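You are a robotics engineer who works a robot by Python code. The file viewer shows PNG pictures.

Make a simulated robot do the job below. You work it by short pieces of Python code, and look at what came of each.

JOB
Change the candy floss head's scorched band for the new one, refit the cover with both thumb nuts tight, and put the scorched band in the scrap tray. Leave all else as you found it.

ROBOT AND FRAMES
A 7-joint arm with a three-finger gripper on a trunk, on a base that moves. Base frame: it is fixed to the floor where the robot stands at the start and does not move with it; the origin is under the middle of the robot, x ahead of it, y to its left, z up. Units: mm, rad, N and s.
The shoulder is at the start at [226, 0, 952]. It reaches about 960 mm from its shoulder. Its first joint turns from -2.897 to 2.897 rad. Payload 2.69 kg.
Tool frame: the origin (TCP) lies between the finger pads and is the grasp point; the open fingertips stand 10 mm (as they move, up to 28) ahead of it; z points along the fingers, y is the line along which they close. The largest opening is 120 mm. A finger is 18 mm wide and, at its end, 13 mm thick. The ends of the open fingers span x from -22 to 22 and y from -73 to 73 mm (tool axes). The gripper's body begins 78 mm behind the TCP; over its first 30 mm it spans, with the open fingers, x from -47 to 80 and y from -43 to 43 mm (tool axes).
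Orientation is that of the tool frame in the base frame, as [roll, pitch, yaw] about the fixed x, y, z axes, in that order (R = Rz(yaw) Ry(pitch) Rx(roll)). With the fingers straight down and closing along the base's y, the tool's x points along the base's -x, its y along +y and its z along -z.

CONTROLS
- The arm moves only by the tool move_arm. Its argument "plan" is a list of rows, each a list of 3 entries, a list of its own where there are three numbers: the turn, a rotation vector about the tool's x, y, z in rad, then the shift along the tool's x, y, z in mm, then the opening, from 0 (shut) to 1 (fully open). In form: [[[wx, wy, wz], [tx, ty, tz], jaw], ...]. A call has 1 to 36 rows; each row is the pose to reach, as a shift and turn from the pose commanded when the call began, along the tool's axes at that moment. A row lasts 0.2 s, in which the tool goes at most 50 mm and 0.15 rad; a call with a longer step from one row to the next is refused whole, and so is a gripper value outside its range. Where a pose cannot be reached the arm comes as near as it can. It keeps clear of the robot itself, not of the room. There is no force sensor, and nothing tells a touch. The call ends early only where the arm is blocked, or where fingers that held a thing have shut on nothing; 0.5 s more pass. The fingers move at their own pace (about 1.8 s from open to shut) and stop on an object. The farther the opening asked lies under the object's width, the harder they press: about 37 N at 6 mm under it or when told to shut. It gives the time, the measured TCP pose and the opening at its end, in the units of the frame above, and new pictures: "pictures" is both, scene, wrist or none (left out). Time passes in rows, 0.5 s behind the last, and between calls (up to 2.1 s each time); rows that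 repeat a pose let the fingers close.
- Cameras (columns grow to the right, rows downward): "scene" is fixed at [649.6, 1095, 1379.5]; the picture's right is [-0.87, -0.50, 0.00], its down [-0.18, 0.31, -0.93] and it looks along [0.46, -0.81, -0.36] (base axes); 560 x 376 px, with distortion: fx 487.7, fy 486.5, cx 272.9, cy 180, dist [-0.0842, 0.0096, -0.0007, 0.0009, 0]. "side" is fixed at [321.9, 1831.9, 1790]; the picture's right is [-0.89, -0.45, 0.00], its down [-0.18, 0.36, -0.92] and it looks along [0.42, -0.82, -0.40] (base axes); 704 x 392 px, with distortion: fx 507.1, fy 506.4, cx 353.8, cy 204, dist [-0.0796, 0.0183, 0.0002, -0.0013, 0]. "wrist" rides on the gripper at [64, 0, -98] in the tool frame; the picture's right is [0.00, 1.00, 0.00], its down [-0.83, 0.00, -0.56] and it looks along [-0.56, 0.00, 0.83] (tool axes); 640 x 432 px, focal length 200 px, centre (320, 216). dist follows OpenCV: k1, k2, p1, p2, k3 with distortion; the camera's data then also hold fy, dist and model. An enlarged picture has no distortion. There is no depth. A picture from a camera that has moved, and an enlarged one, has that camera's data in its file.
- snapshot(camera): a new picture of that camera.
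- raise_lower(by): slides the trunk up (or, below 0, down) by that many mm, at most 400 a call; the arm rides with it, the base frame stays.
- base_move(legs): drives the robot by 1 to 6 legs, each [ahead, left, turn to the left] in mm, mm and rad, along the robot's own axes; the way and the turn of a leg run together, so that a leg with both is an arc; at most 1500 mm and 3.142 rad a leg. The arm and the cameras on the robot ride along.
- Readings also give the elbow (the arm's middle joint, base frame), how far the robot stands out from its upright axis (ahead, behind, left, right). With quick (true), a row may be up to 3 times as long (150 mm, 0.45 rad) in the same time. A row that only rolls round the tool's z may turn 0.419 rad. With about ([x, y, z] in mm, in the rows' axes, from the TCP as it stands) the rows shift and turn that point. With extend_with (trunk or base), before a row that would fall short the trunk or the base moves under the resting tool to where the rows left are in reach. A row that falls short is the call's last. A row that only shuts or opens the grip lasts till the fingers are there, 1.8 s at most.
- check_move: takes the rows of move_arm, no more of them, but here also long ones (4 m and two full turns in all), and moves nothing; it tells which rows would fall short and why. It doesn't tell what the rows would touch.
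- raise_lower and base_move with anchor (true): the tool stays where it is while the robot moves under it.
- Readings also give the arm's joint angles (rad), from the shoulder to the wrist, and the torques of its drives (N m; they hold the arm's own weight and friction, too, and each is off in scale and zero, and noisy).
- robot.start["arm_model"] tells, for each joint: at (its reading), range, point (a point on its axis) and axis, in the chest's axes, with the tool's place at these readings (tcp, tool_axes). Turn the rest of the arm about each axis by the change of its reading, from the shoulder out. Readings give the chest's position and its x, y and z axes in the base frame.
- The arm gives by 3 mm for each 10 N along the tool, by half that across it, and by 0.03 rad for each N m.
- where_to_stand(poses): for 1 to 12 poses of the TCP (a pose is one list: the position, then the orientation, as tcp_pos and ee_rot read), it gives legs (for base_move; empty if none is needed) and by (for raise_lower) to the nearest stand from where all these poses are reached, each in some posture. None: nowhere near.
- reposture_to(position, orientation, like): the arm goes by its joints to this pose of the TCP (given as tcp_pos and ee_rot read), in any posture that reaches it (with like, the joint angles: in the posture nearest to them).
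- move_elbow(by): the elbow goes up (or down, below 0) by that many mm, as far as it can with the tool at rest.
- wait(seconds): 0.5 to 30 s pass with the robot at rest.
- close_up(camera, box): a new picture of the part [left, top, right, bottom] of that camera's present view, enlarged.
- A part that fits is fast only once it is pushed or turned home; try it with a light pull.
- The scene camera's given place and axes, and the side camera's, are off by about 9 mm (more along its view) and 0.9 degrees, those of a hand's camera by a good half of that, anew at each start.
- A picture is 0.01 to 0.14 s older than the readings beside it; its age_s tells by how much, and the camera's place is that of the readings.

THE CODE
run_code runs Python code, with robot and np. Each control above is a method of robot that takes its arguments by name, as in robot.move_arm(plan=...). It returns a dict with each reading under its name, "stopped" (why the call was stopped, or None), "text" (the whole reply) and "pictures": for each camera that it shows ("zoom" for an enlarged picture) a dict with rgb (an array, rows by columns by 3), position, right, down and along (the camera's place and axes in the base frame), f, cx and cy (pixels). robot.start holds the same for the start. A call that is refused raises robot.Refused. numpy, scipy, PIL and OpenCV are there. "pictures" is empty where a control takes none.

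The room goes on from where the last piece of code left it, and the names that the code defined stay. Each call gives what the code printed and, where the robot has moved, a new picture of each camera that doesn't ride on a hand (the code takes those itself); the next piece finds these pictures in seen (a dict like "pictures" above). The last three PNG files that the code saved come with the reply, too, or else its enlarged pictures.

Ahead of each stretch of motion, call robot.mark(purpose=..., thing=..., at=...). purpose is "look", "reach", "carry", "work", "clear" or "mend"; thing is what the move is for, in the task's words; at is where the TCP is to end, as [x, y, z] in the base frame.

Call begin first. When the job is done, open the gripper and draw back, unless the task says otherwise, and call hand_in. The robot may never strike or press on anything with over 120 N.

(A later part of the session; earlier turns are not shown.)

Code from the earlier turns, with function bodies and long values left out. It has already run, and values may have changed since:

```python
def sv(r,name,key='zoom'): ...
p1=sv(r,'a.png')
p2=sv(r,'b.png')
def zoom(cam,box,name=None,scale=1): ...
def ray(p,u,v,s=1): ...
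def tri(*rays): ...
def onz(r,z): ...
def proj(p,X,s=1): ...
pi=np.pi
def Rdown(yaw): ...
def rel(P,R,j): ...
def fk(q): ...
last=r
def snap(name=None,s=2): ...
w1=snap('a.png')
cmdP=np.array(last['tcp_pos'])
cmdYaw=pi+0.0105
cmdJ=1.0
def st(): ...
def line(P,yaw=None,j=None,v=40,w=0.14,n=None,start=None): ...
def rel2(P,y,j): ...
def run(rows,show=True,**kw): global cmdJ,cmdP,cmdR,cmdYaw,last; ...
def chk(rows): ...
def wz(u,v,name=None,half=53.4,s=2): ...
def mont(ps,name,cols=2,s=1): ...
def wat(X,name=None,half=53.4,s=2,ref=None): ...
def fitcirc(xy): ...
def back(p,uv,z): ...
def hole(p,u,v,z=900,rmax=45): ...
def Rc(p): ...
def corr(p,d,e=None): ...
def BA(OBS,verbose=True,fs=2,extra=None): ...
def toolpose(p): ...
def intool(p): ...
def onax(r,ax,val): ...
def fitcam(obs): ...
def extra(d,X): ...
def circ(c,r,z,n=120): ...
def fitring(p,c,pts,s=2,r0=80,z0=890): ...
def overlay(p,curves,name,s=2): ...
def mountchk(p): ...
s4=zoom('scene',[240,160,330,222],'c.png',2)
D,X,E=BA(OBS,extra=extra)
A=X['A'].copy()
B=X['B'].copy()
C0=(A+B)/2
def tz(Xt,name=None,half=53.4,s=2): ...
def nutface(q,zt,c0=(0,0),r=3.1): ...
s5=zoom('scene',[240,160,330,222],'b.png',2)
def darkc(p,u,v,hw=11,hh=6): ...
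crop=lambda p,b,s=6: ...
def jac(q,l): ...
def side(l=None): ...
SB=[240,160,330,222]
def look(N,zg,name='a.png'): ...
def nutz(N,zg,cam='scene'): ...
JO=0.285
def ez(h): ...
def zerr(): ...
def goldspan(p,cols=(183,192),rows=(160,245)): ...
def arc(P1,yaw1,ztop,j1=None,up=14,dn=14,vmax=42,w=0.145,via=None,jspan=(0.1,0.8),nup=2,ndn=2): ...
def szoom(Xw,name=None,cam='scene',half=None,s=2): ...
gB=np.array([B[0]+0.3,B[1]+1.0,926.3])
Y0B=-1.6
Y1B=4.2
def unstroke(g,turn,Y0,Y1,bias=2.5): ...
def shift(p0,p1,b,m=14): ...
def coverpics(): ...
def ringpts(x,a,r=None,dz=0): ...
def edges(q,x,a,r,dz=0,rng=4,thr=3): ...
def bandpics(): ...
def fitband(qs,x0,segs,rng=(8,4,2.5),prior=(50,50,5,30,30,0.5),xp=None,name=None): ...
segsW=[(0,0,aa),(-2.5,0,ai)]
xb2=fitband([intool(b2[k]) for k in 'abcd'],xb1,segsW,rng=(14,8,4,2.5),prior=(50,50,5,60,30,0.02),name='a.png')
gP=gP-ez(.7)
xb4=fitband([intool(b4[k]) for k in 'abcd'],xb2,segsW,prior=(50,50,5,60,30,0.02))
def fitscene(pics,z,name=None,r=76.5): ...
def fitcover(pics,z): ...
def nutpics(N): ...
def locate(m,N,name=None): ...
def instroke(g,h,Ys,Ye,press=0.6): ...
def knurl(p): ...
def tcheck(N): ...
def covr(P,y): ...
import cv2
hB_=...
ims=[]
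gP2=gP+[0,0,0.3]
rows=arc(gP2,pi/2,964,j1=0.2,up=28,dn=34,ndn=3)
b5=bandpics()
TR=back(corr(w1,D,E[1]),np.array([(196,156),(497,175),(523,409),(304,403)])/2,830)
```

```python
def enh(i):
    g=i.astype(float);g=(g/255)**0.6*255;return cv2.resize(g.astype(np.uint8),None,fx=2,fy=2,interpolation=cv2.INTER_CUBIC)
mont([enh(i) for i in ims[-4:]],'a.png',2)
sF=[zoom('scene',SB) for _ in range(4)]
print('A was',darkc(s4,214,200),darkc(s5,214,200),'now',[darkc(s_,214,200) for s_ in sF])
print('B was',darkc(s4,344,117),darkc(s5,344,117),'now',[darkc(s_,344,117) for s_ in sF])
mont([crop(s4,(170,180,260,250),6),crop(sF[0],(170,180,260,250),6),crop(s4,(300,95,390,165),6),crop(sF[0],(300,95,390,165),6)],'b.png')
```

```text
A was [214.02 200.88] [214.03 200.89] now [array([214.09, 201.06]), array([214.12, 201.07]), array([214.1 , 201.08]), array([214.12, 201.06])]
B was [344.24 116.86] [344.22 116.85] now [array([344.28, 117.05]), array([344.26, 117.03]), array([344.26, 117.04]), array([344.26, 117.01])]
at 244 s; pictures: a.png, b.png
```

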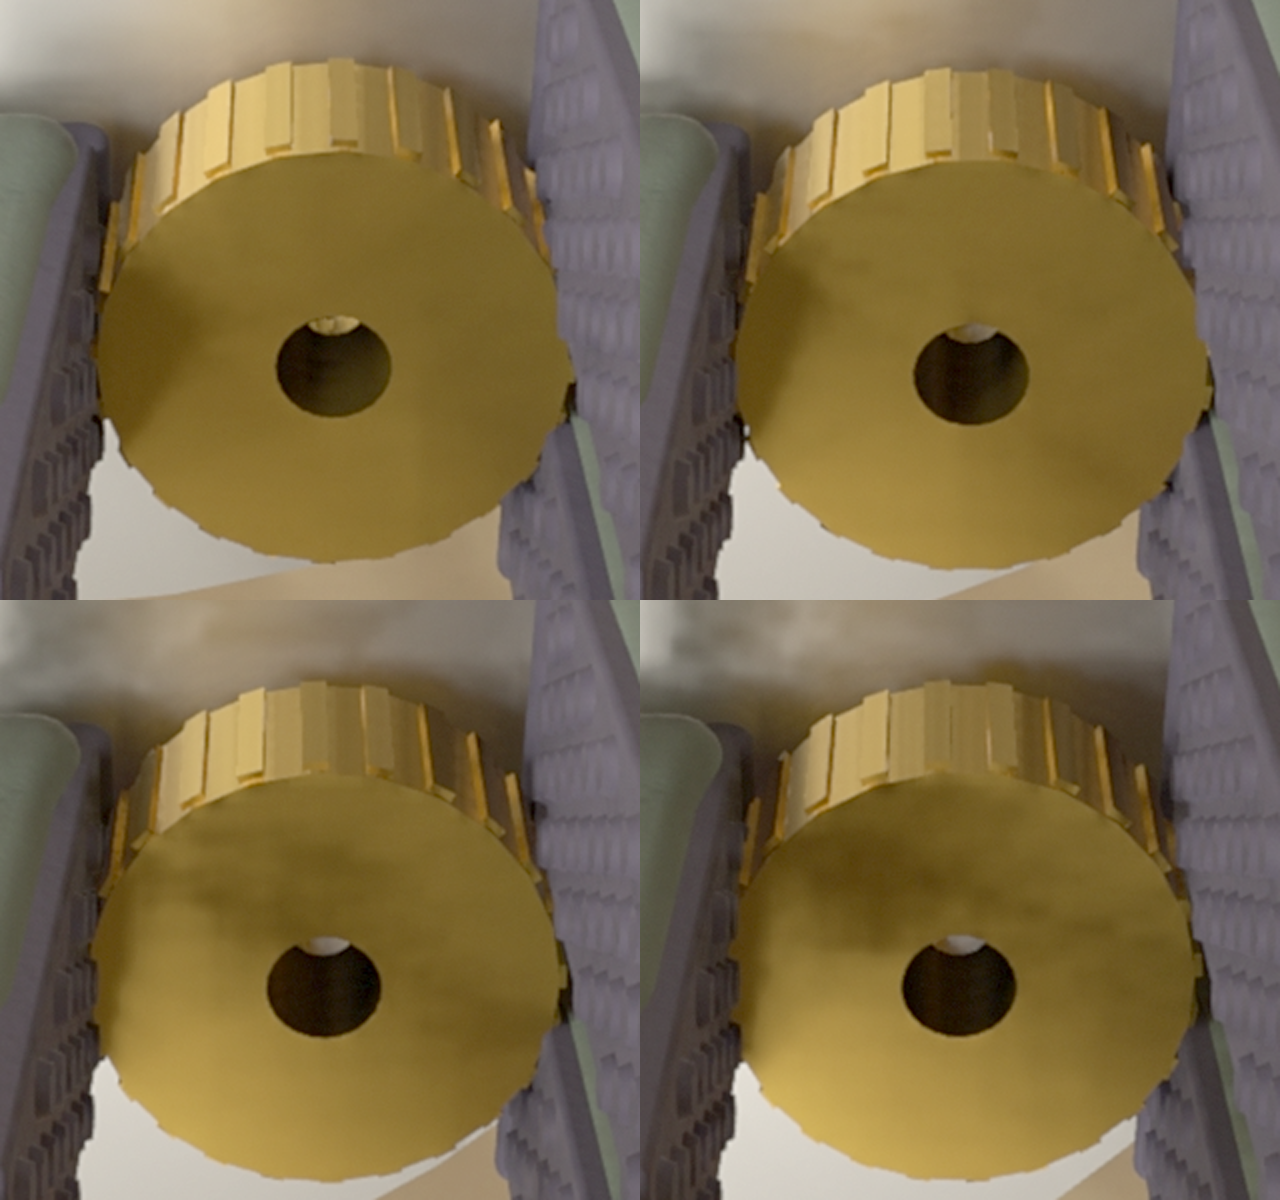

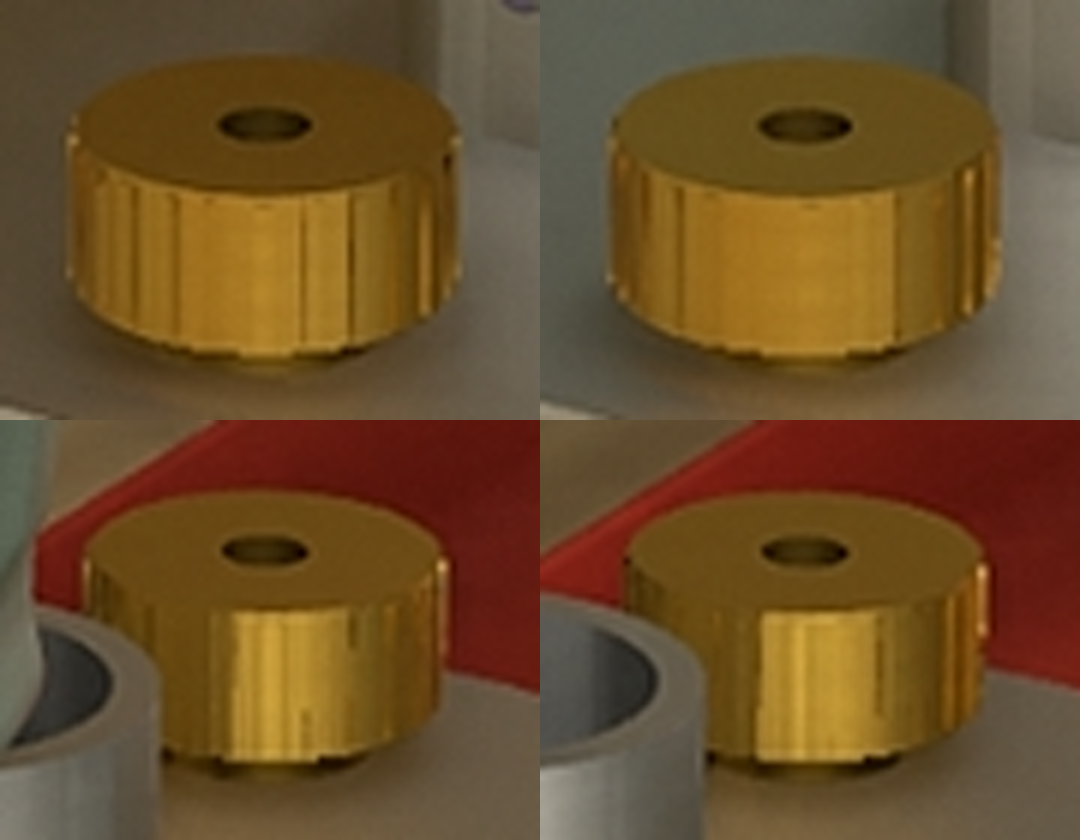

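```python
gT=np.array([1137.,-298,838.3]);gP2=gP2+[0.8,0.5,0]
robot.mark(purpose='carry',thing='scorched band',at=gT.tolist())
run([(gP2,pi/2,cmdJ),(gP2,pi/2,0)],show=False);print(last['width'])
assert 3<last['width']<8
rows=arc(gT,pi/2,896,up=20,dn=34,ndn=4,vmax=36)
r=robot.check_move(plan=[rel2(P,y,j) for P,y,j in rows]);print(r['text']);assert 'every row' in r['text']
run(rows);zerr();print(last['elbow'])
b6=bandpics();xb6=fitband([intool(b6[k]) for k in 'abcd'],xb2,segsW,rng=(10,6,4,2.5),prior=(50,50,5,60,30,0.02))
w=snap('a.png');pT=szoom([1204,-298,830],'b.png',half=55)
```

```text
5.2
every row is in reach
t 248.9 tcp [1137.9, -298.8, 839.8] err [ 0.9 -0.8  1.5] rot err mrad [-1.    1.59  1.2 ] w 5.2 yaw 1.571
   q [1.574, 1.792, -1.297, 2.26, -1.227, 1.634, -0.833] tau [-0.77, 8.27, 11.3, -3.03, -0.02, 0.15, -0.08] chest z 950.7
z err [1.5  1.76 0.18] mean 1.15
[849.5, -516.0, 1037.7]
ring [ 1.33 74.08  0.16  8.65 -2.58 76.5 ] n 123 inl 118 mad 0.19
at 249 s; pictures: scene, side, a.png, b.png
```

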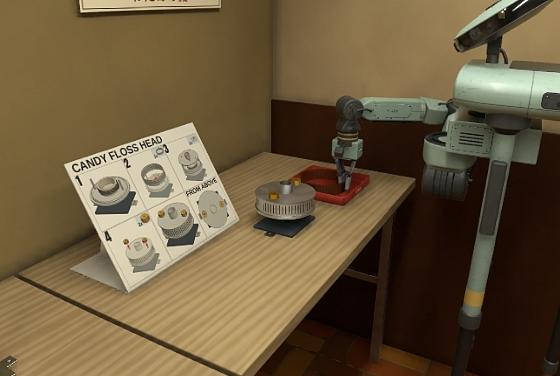

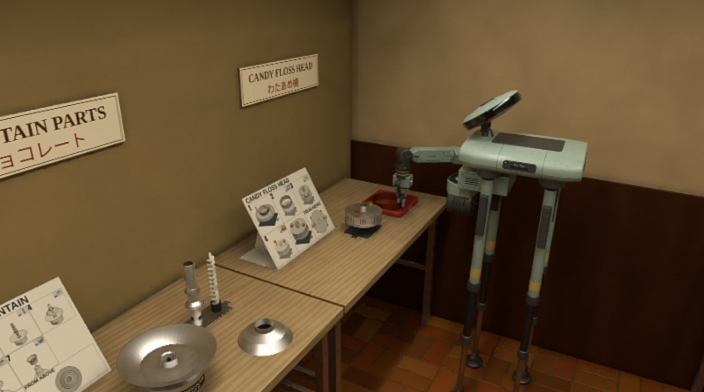

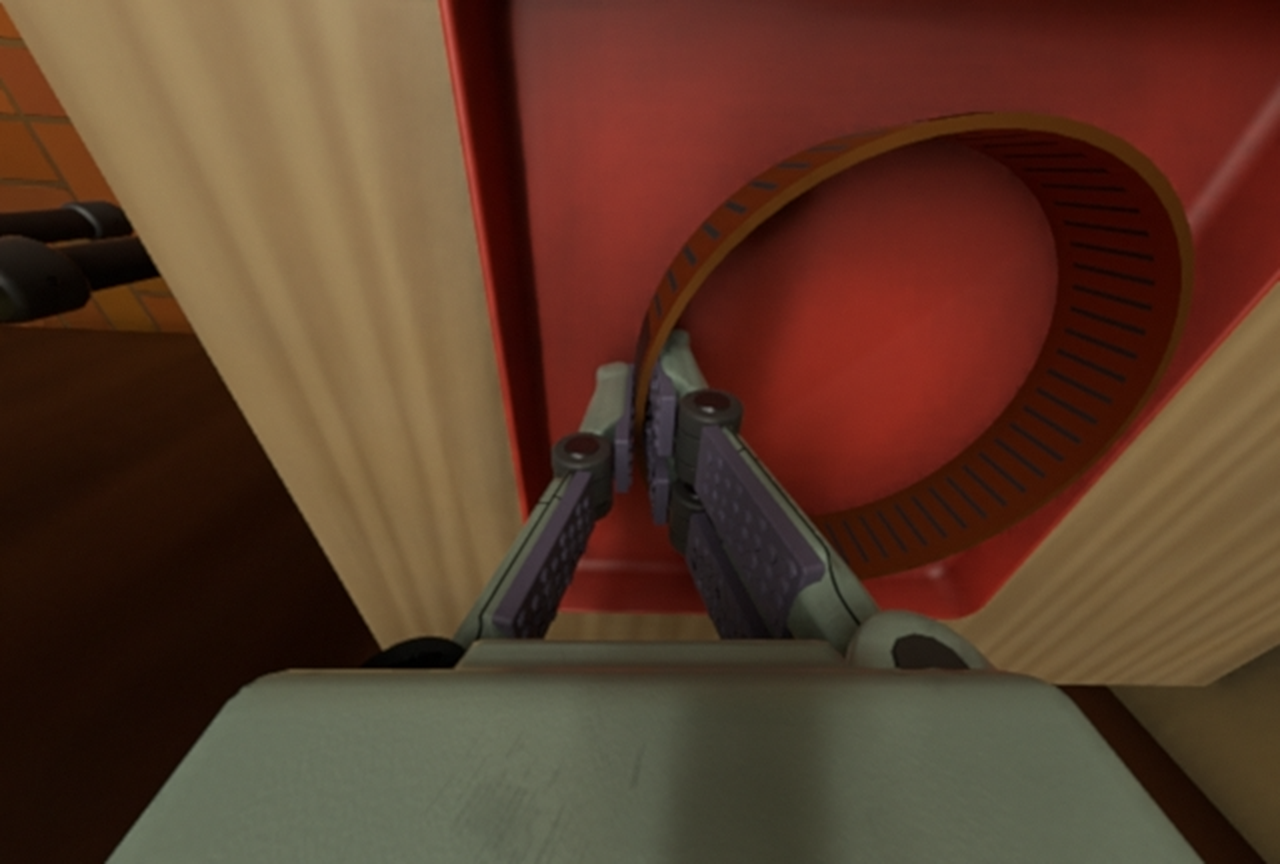

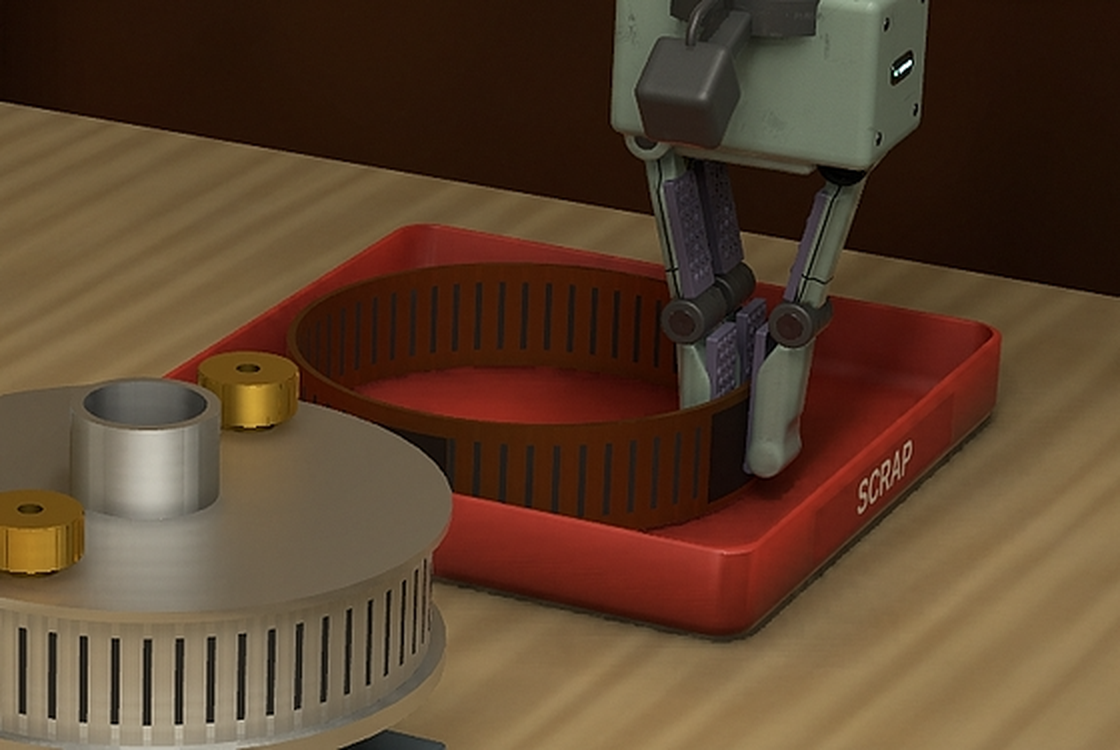

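```python
gT=gT-ez(2.2)
run([(gT,pi/2,0)],show=False)
end=np.array([1125.,-260,1030])
robot.mark(purpose='clear',thing='scorched band',at=end.tolist())
rows=[(gT,pi/2,0.2)]+[(gT+ez(h),pi/2,0.2) for h in (8,24,48)]+line(end,j=1.0,n=7,start=(gT+ez(48),pi/2,0.2))
r=robot.check_move(plan=[rel2(P,y,j) for P,y,j in rows]);print(r['text']);assert 'every row' in r['text']
run(rows)
w=snap('a.png');f=zoom('scene',[240,140,380,245],'b.png',2)
print('A',nutz(A,A[2])[1:],'B',nutz(B,B[2])[1:],'tray shift px',shift(p2,f,(425,150,495,200)))
f2=zoom('scene',[60,115,250,300]);print('card shift px',shift(p1,f2,(130,60,400,300)))
```

```text
every row is in reach
t 252.4 tcp [1125.1, -260.4, 1029.5] err [ 0.1 -0.4 -0.5] rot err mrad [ 1.   -0.59 -0.8 ] w 119.5 yaw 1.571
   q [1.449, 1.974, -0.899, 1.991, -0.885, 1.943, -0.742] tau [-1.84, 7.78, 9.77, -5.77, 0.04, 0.0, -0.15] chest z 951.9
A (np.float64(910.43), 0.0) B (np.float64(910.48), 0.0) tray shift px [-0.05  0.05]
card shift px [-0.05 -0.05]
at 252 s; pictures: scene, side, a.png, b.png
```

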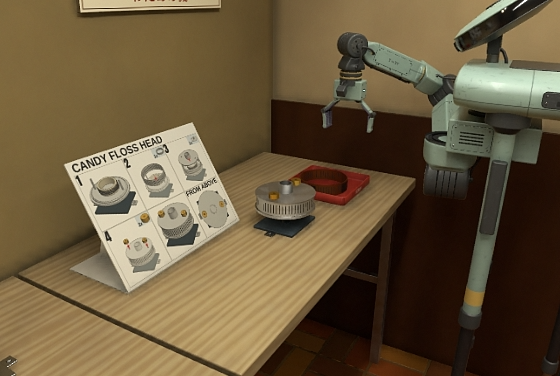

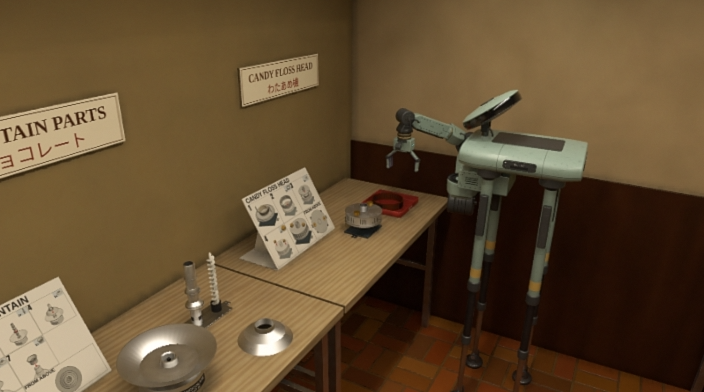

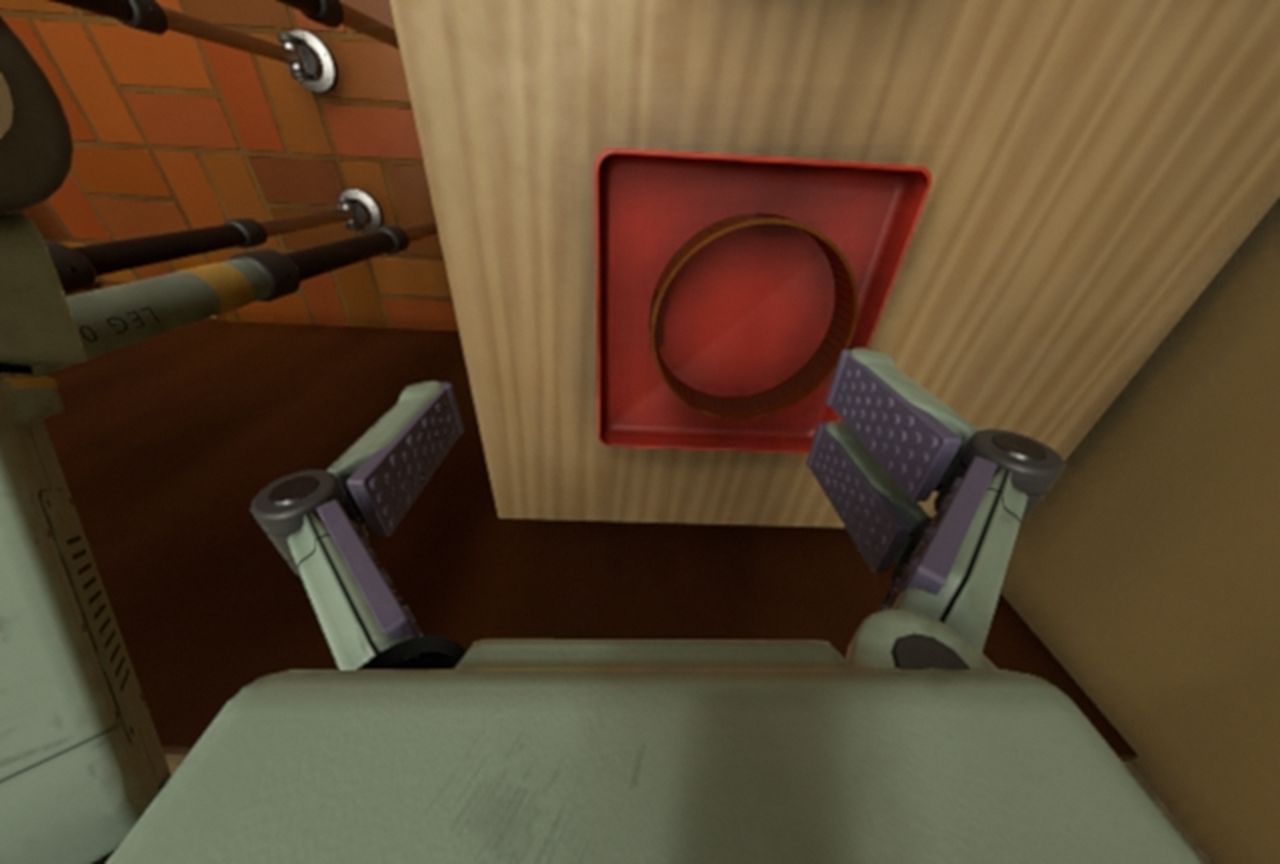

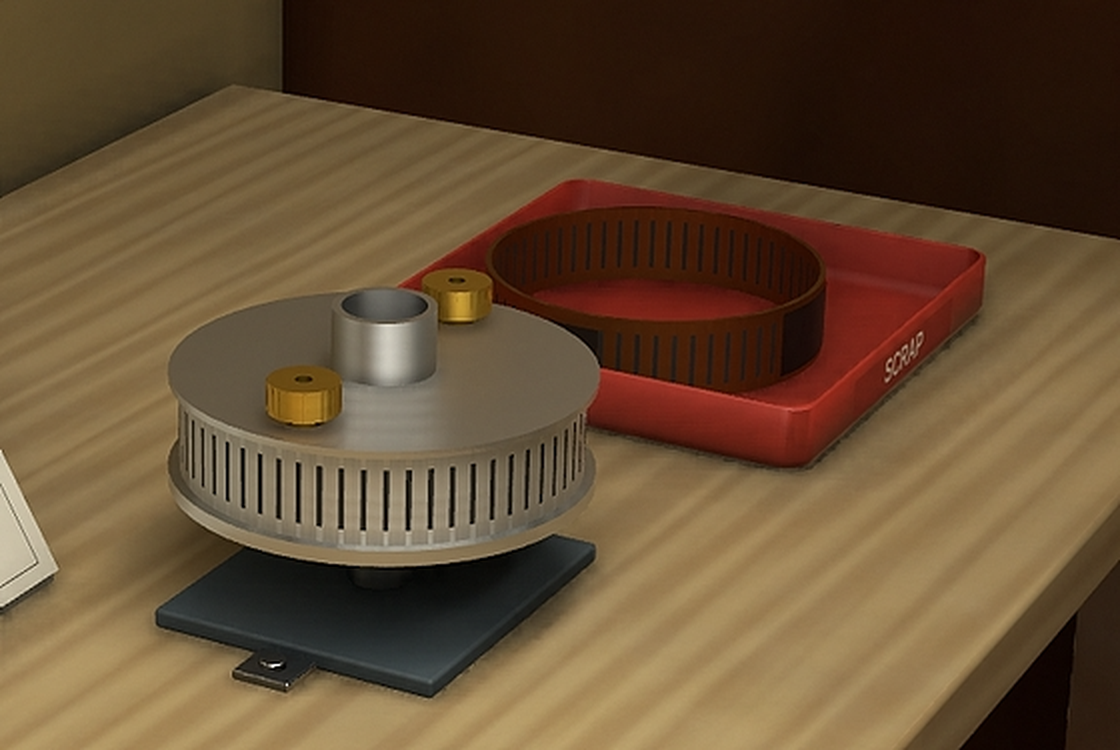

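Request:
hand_in()

```text
Handed in.
```

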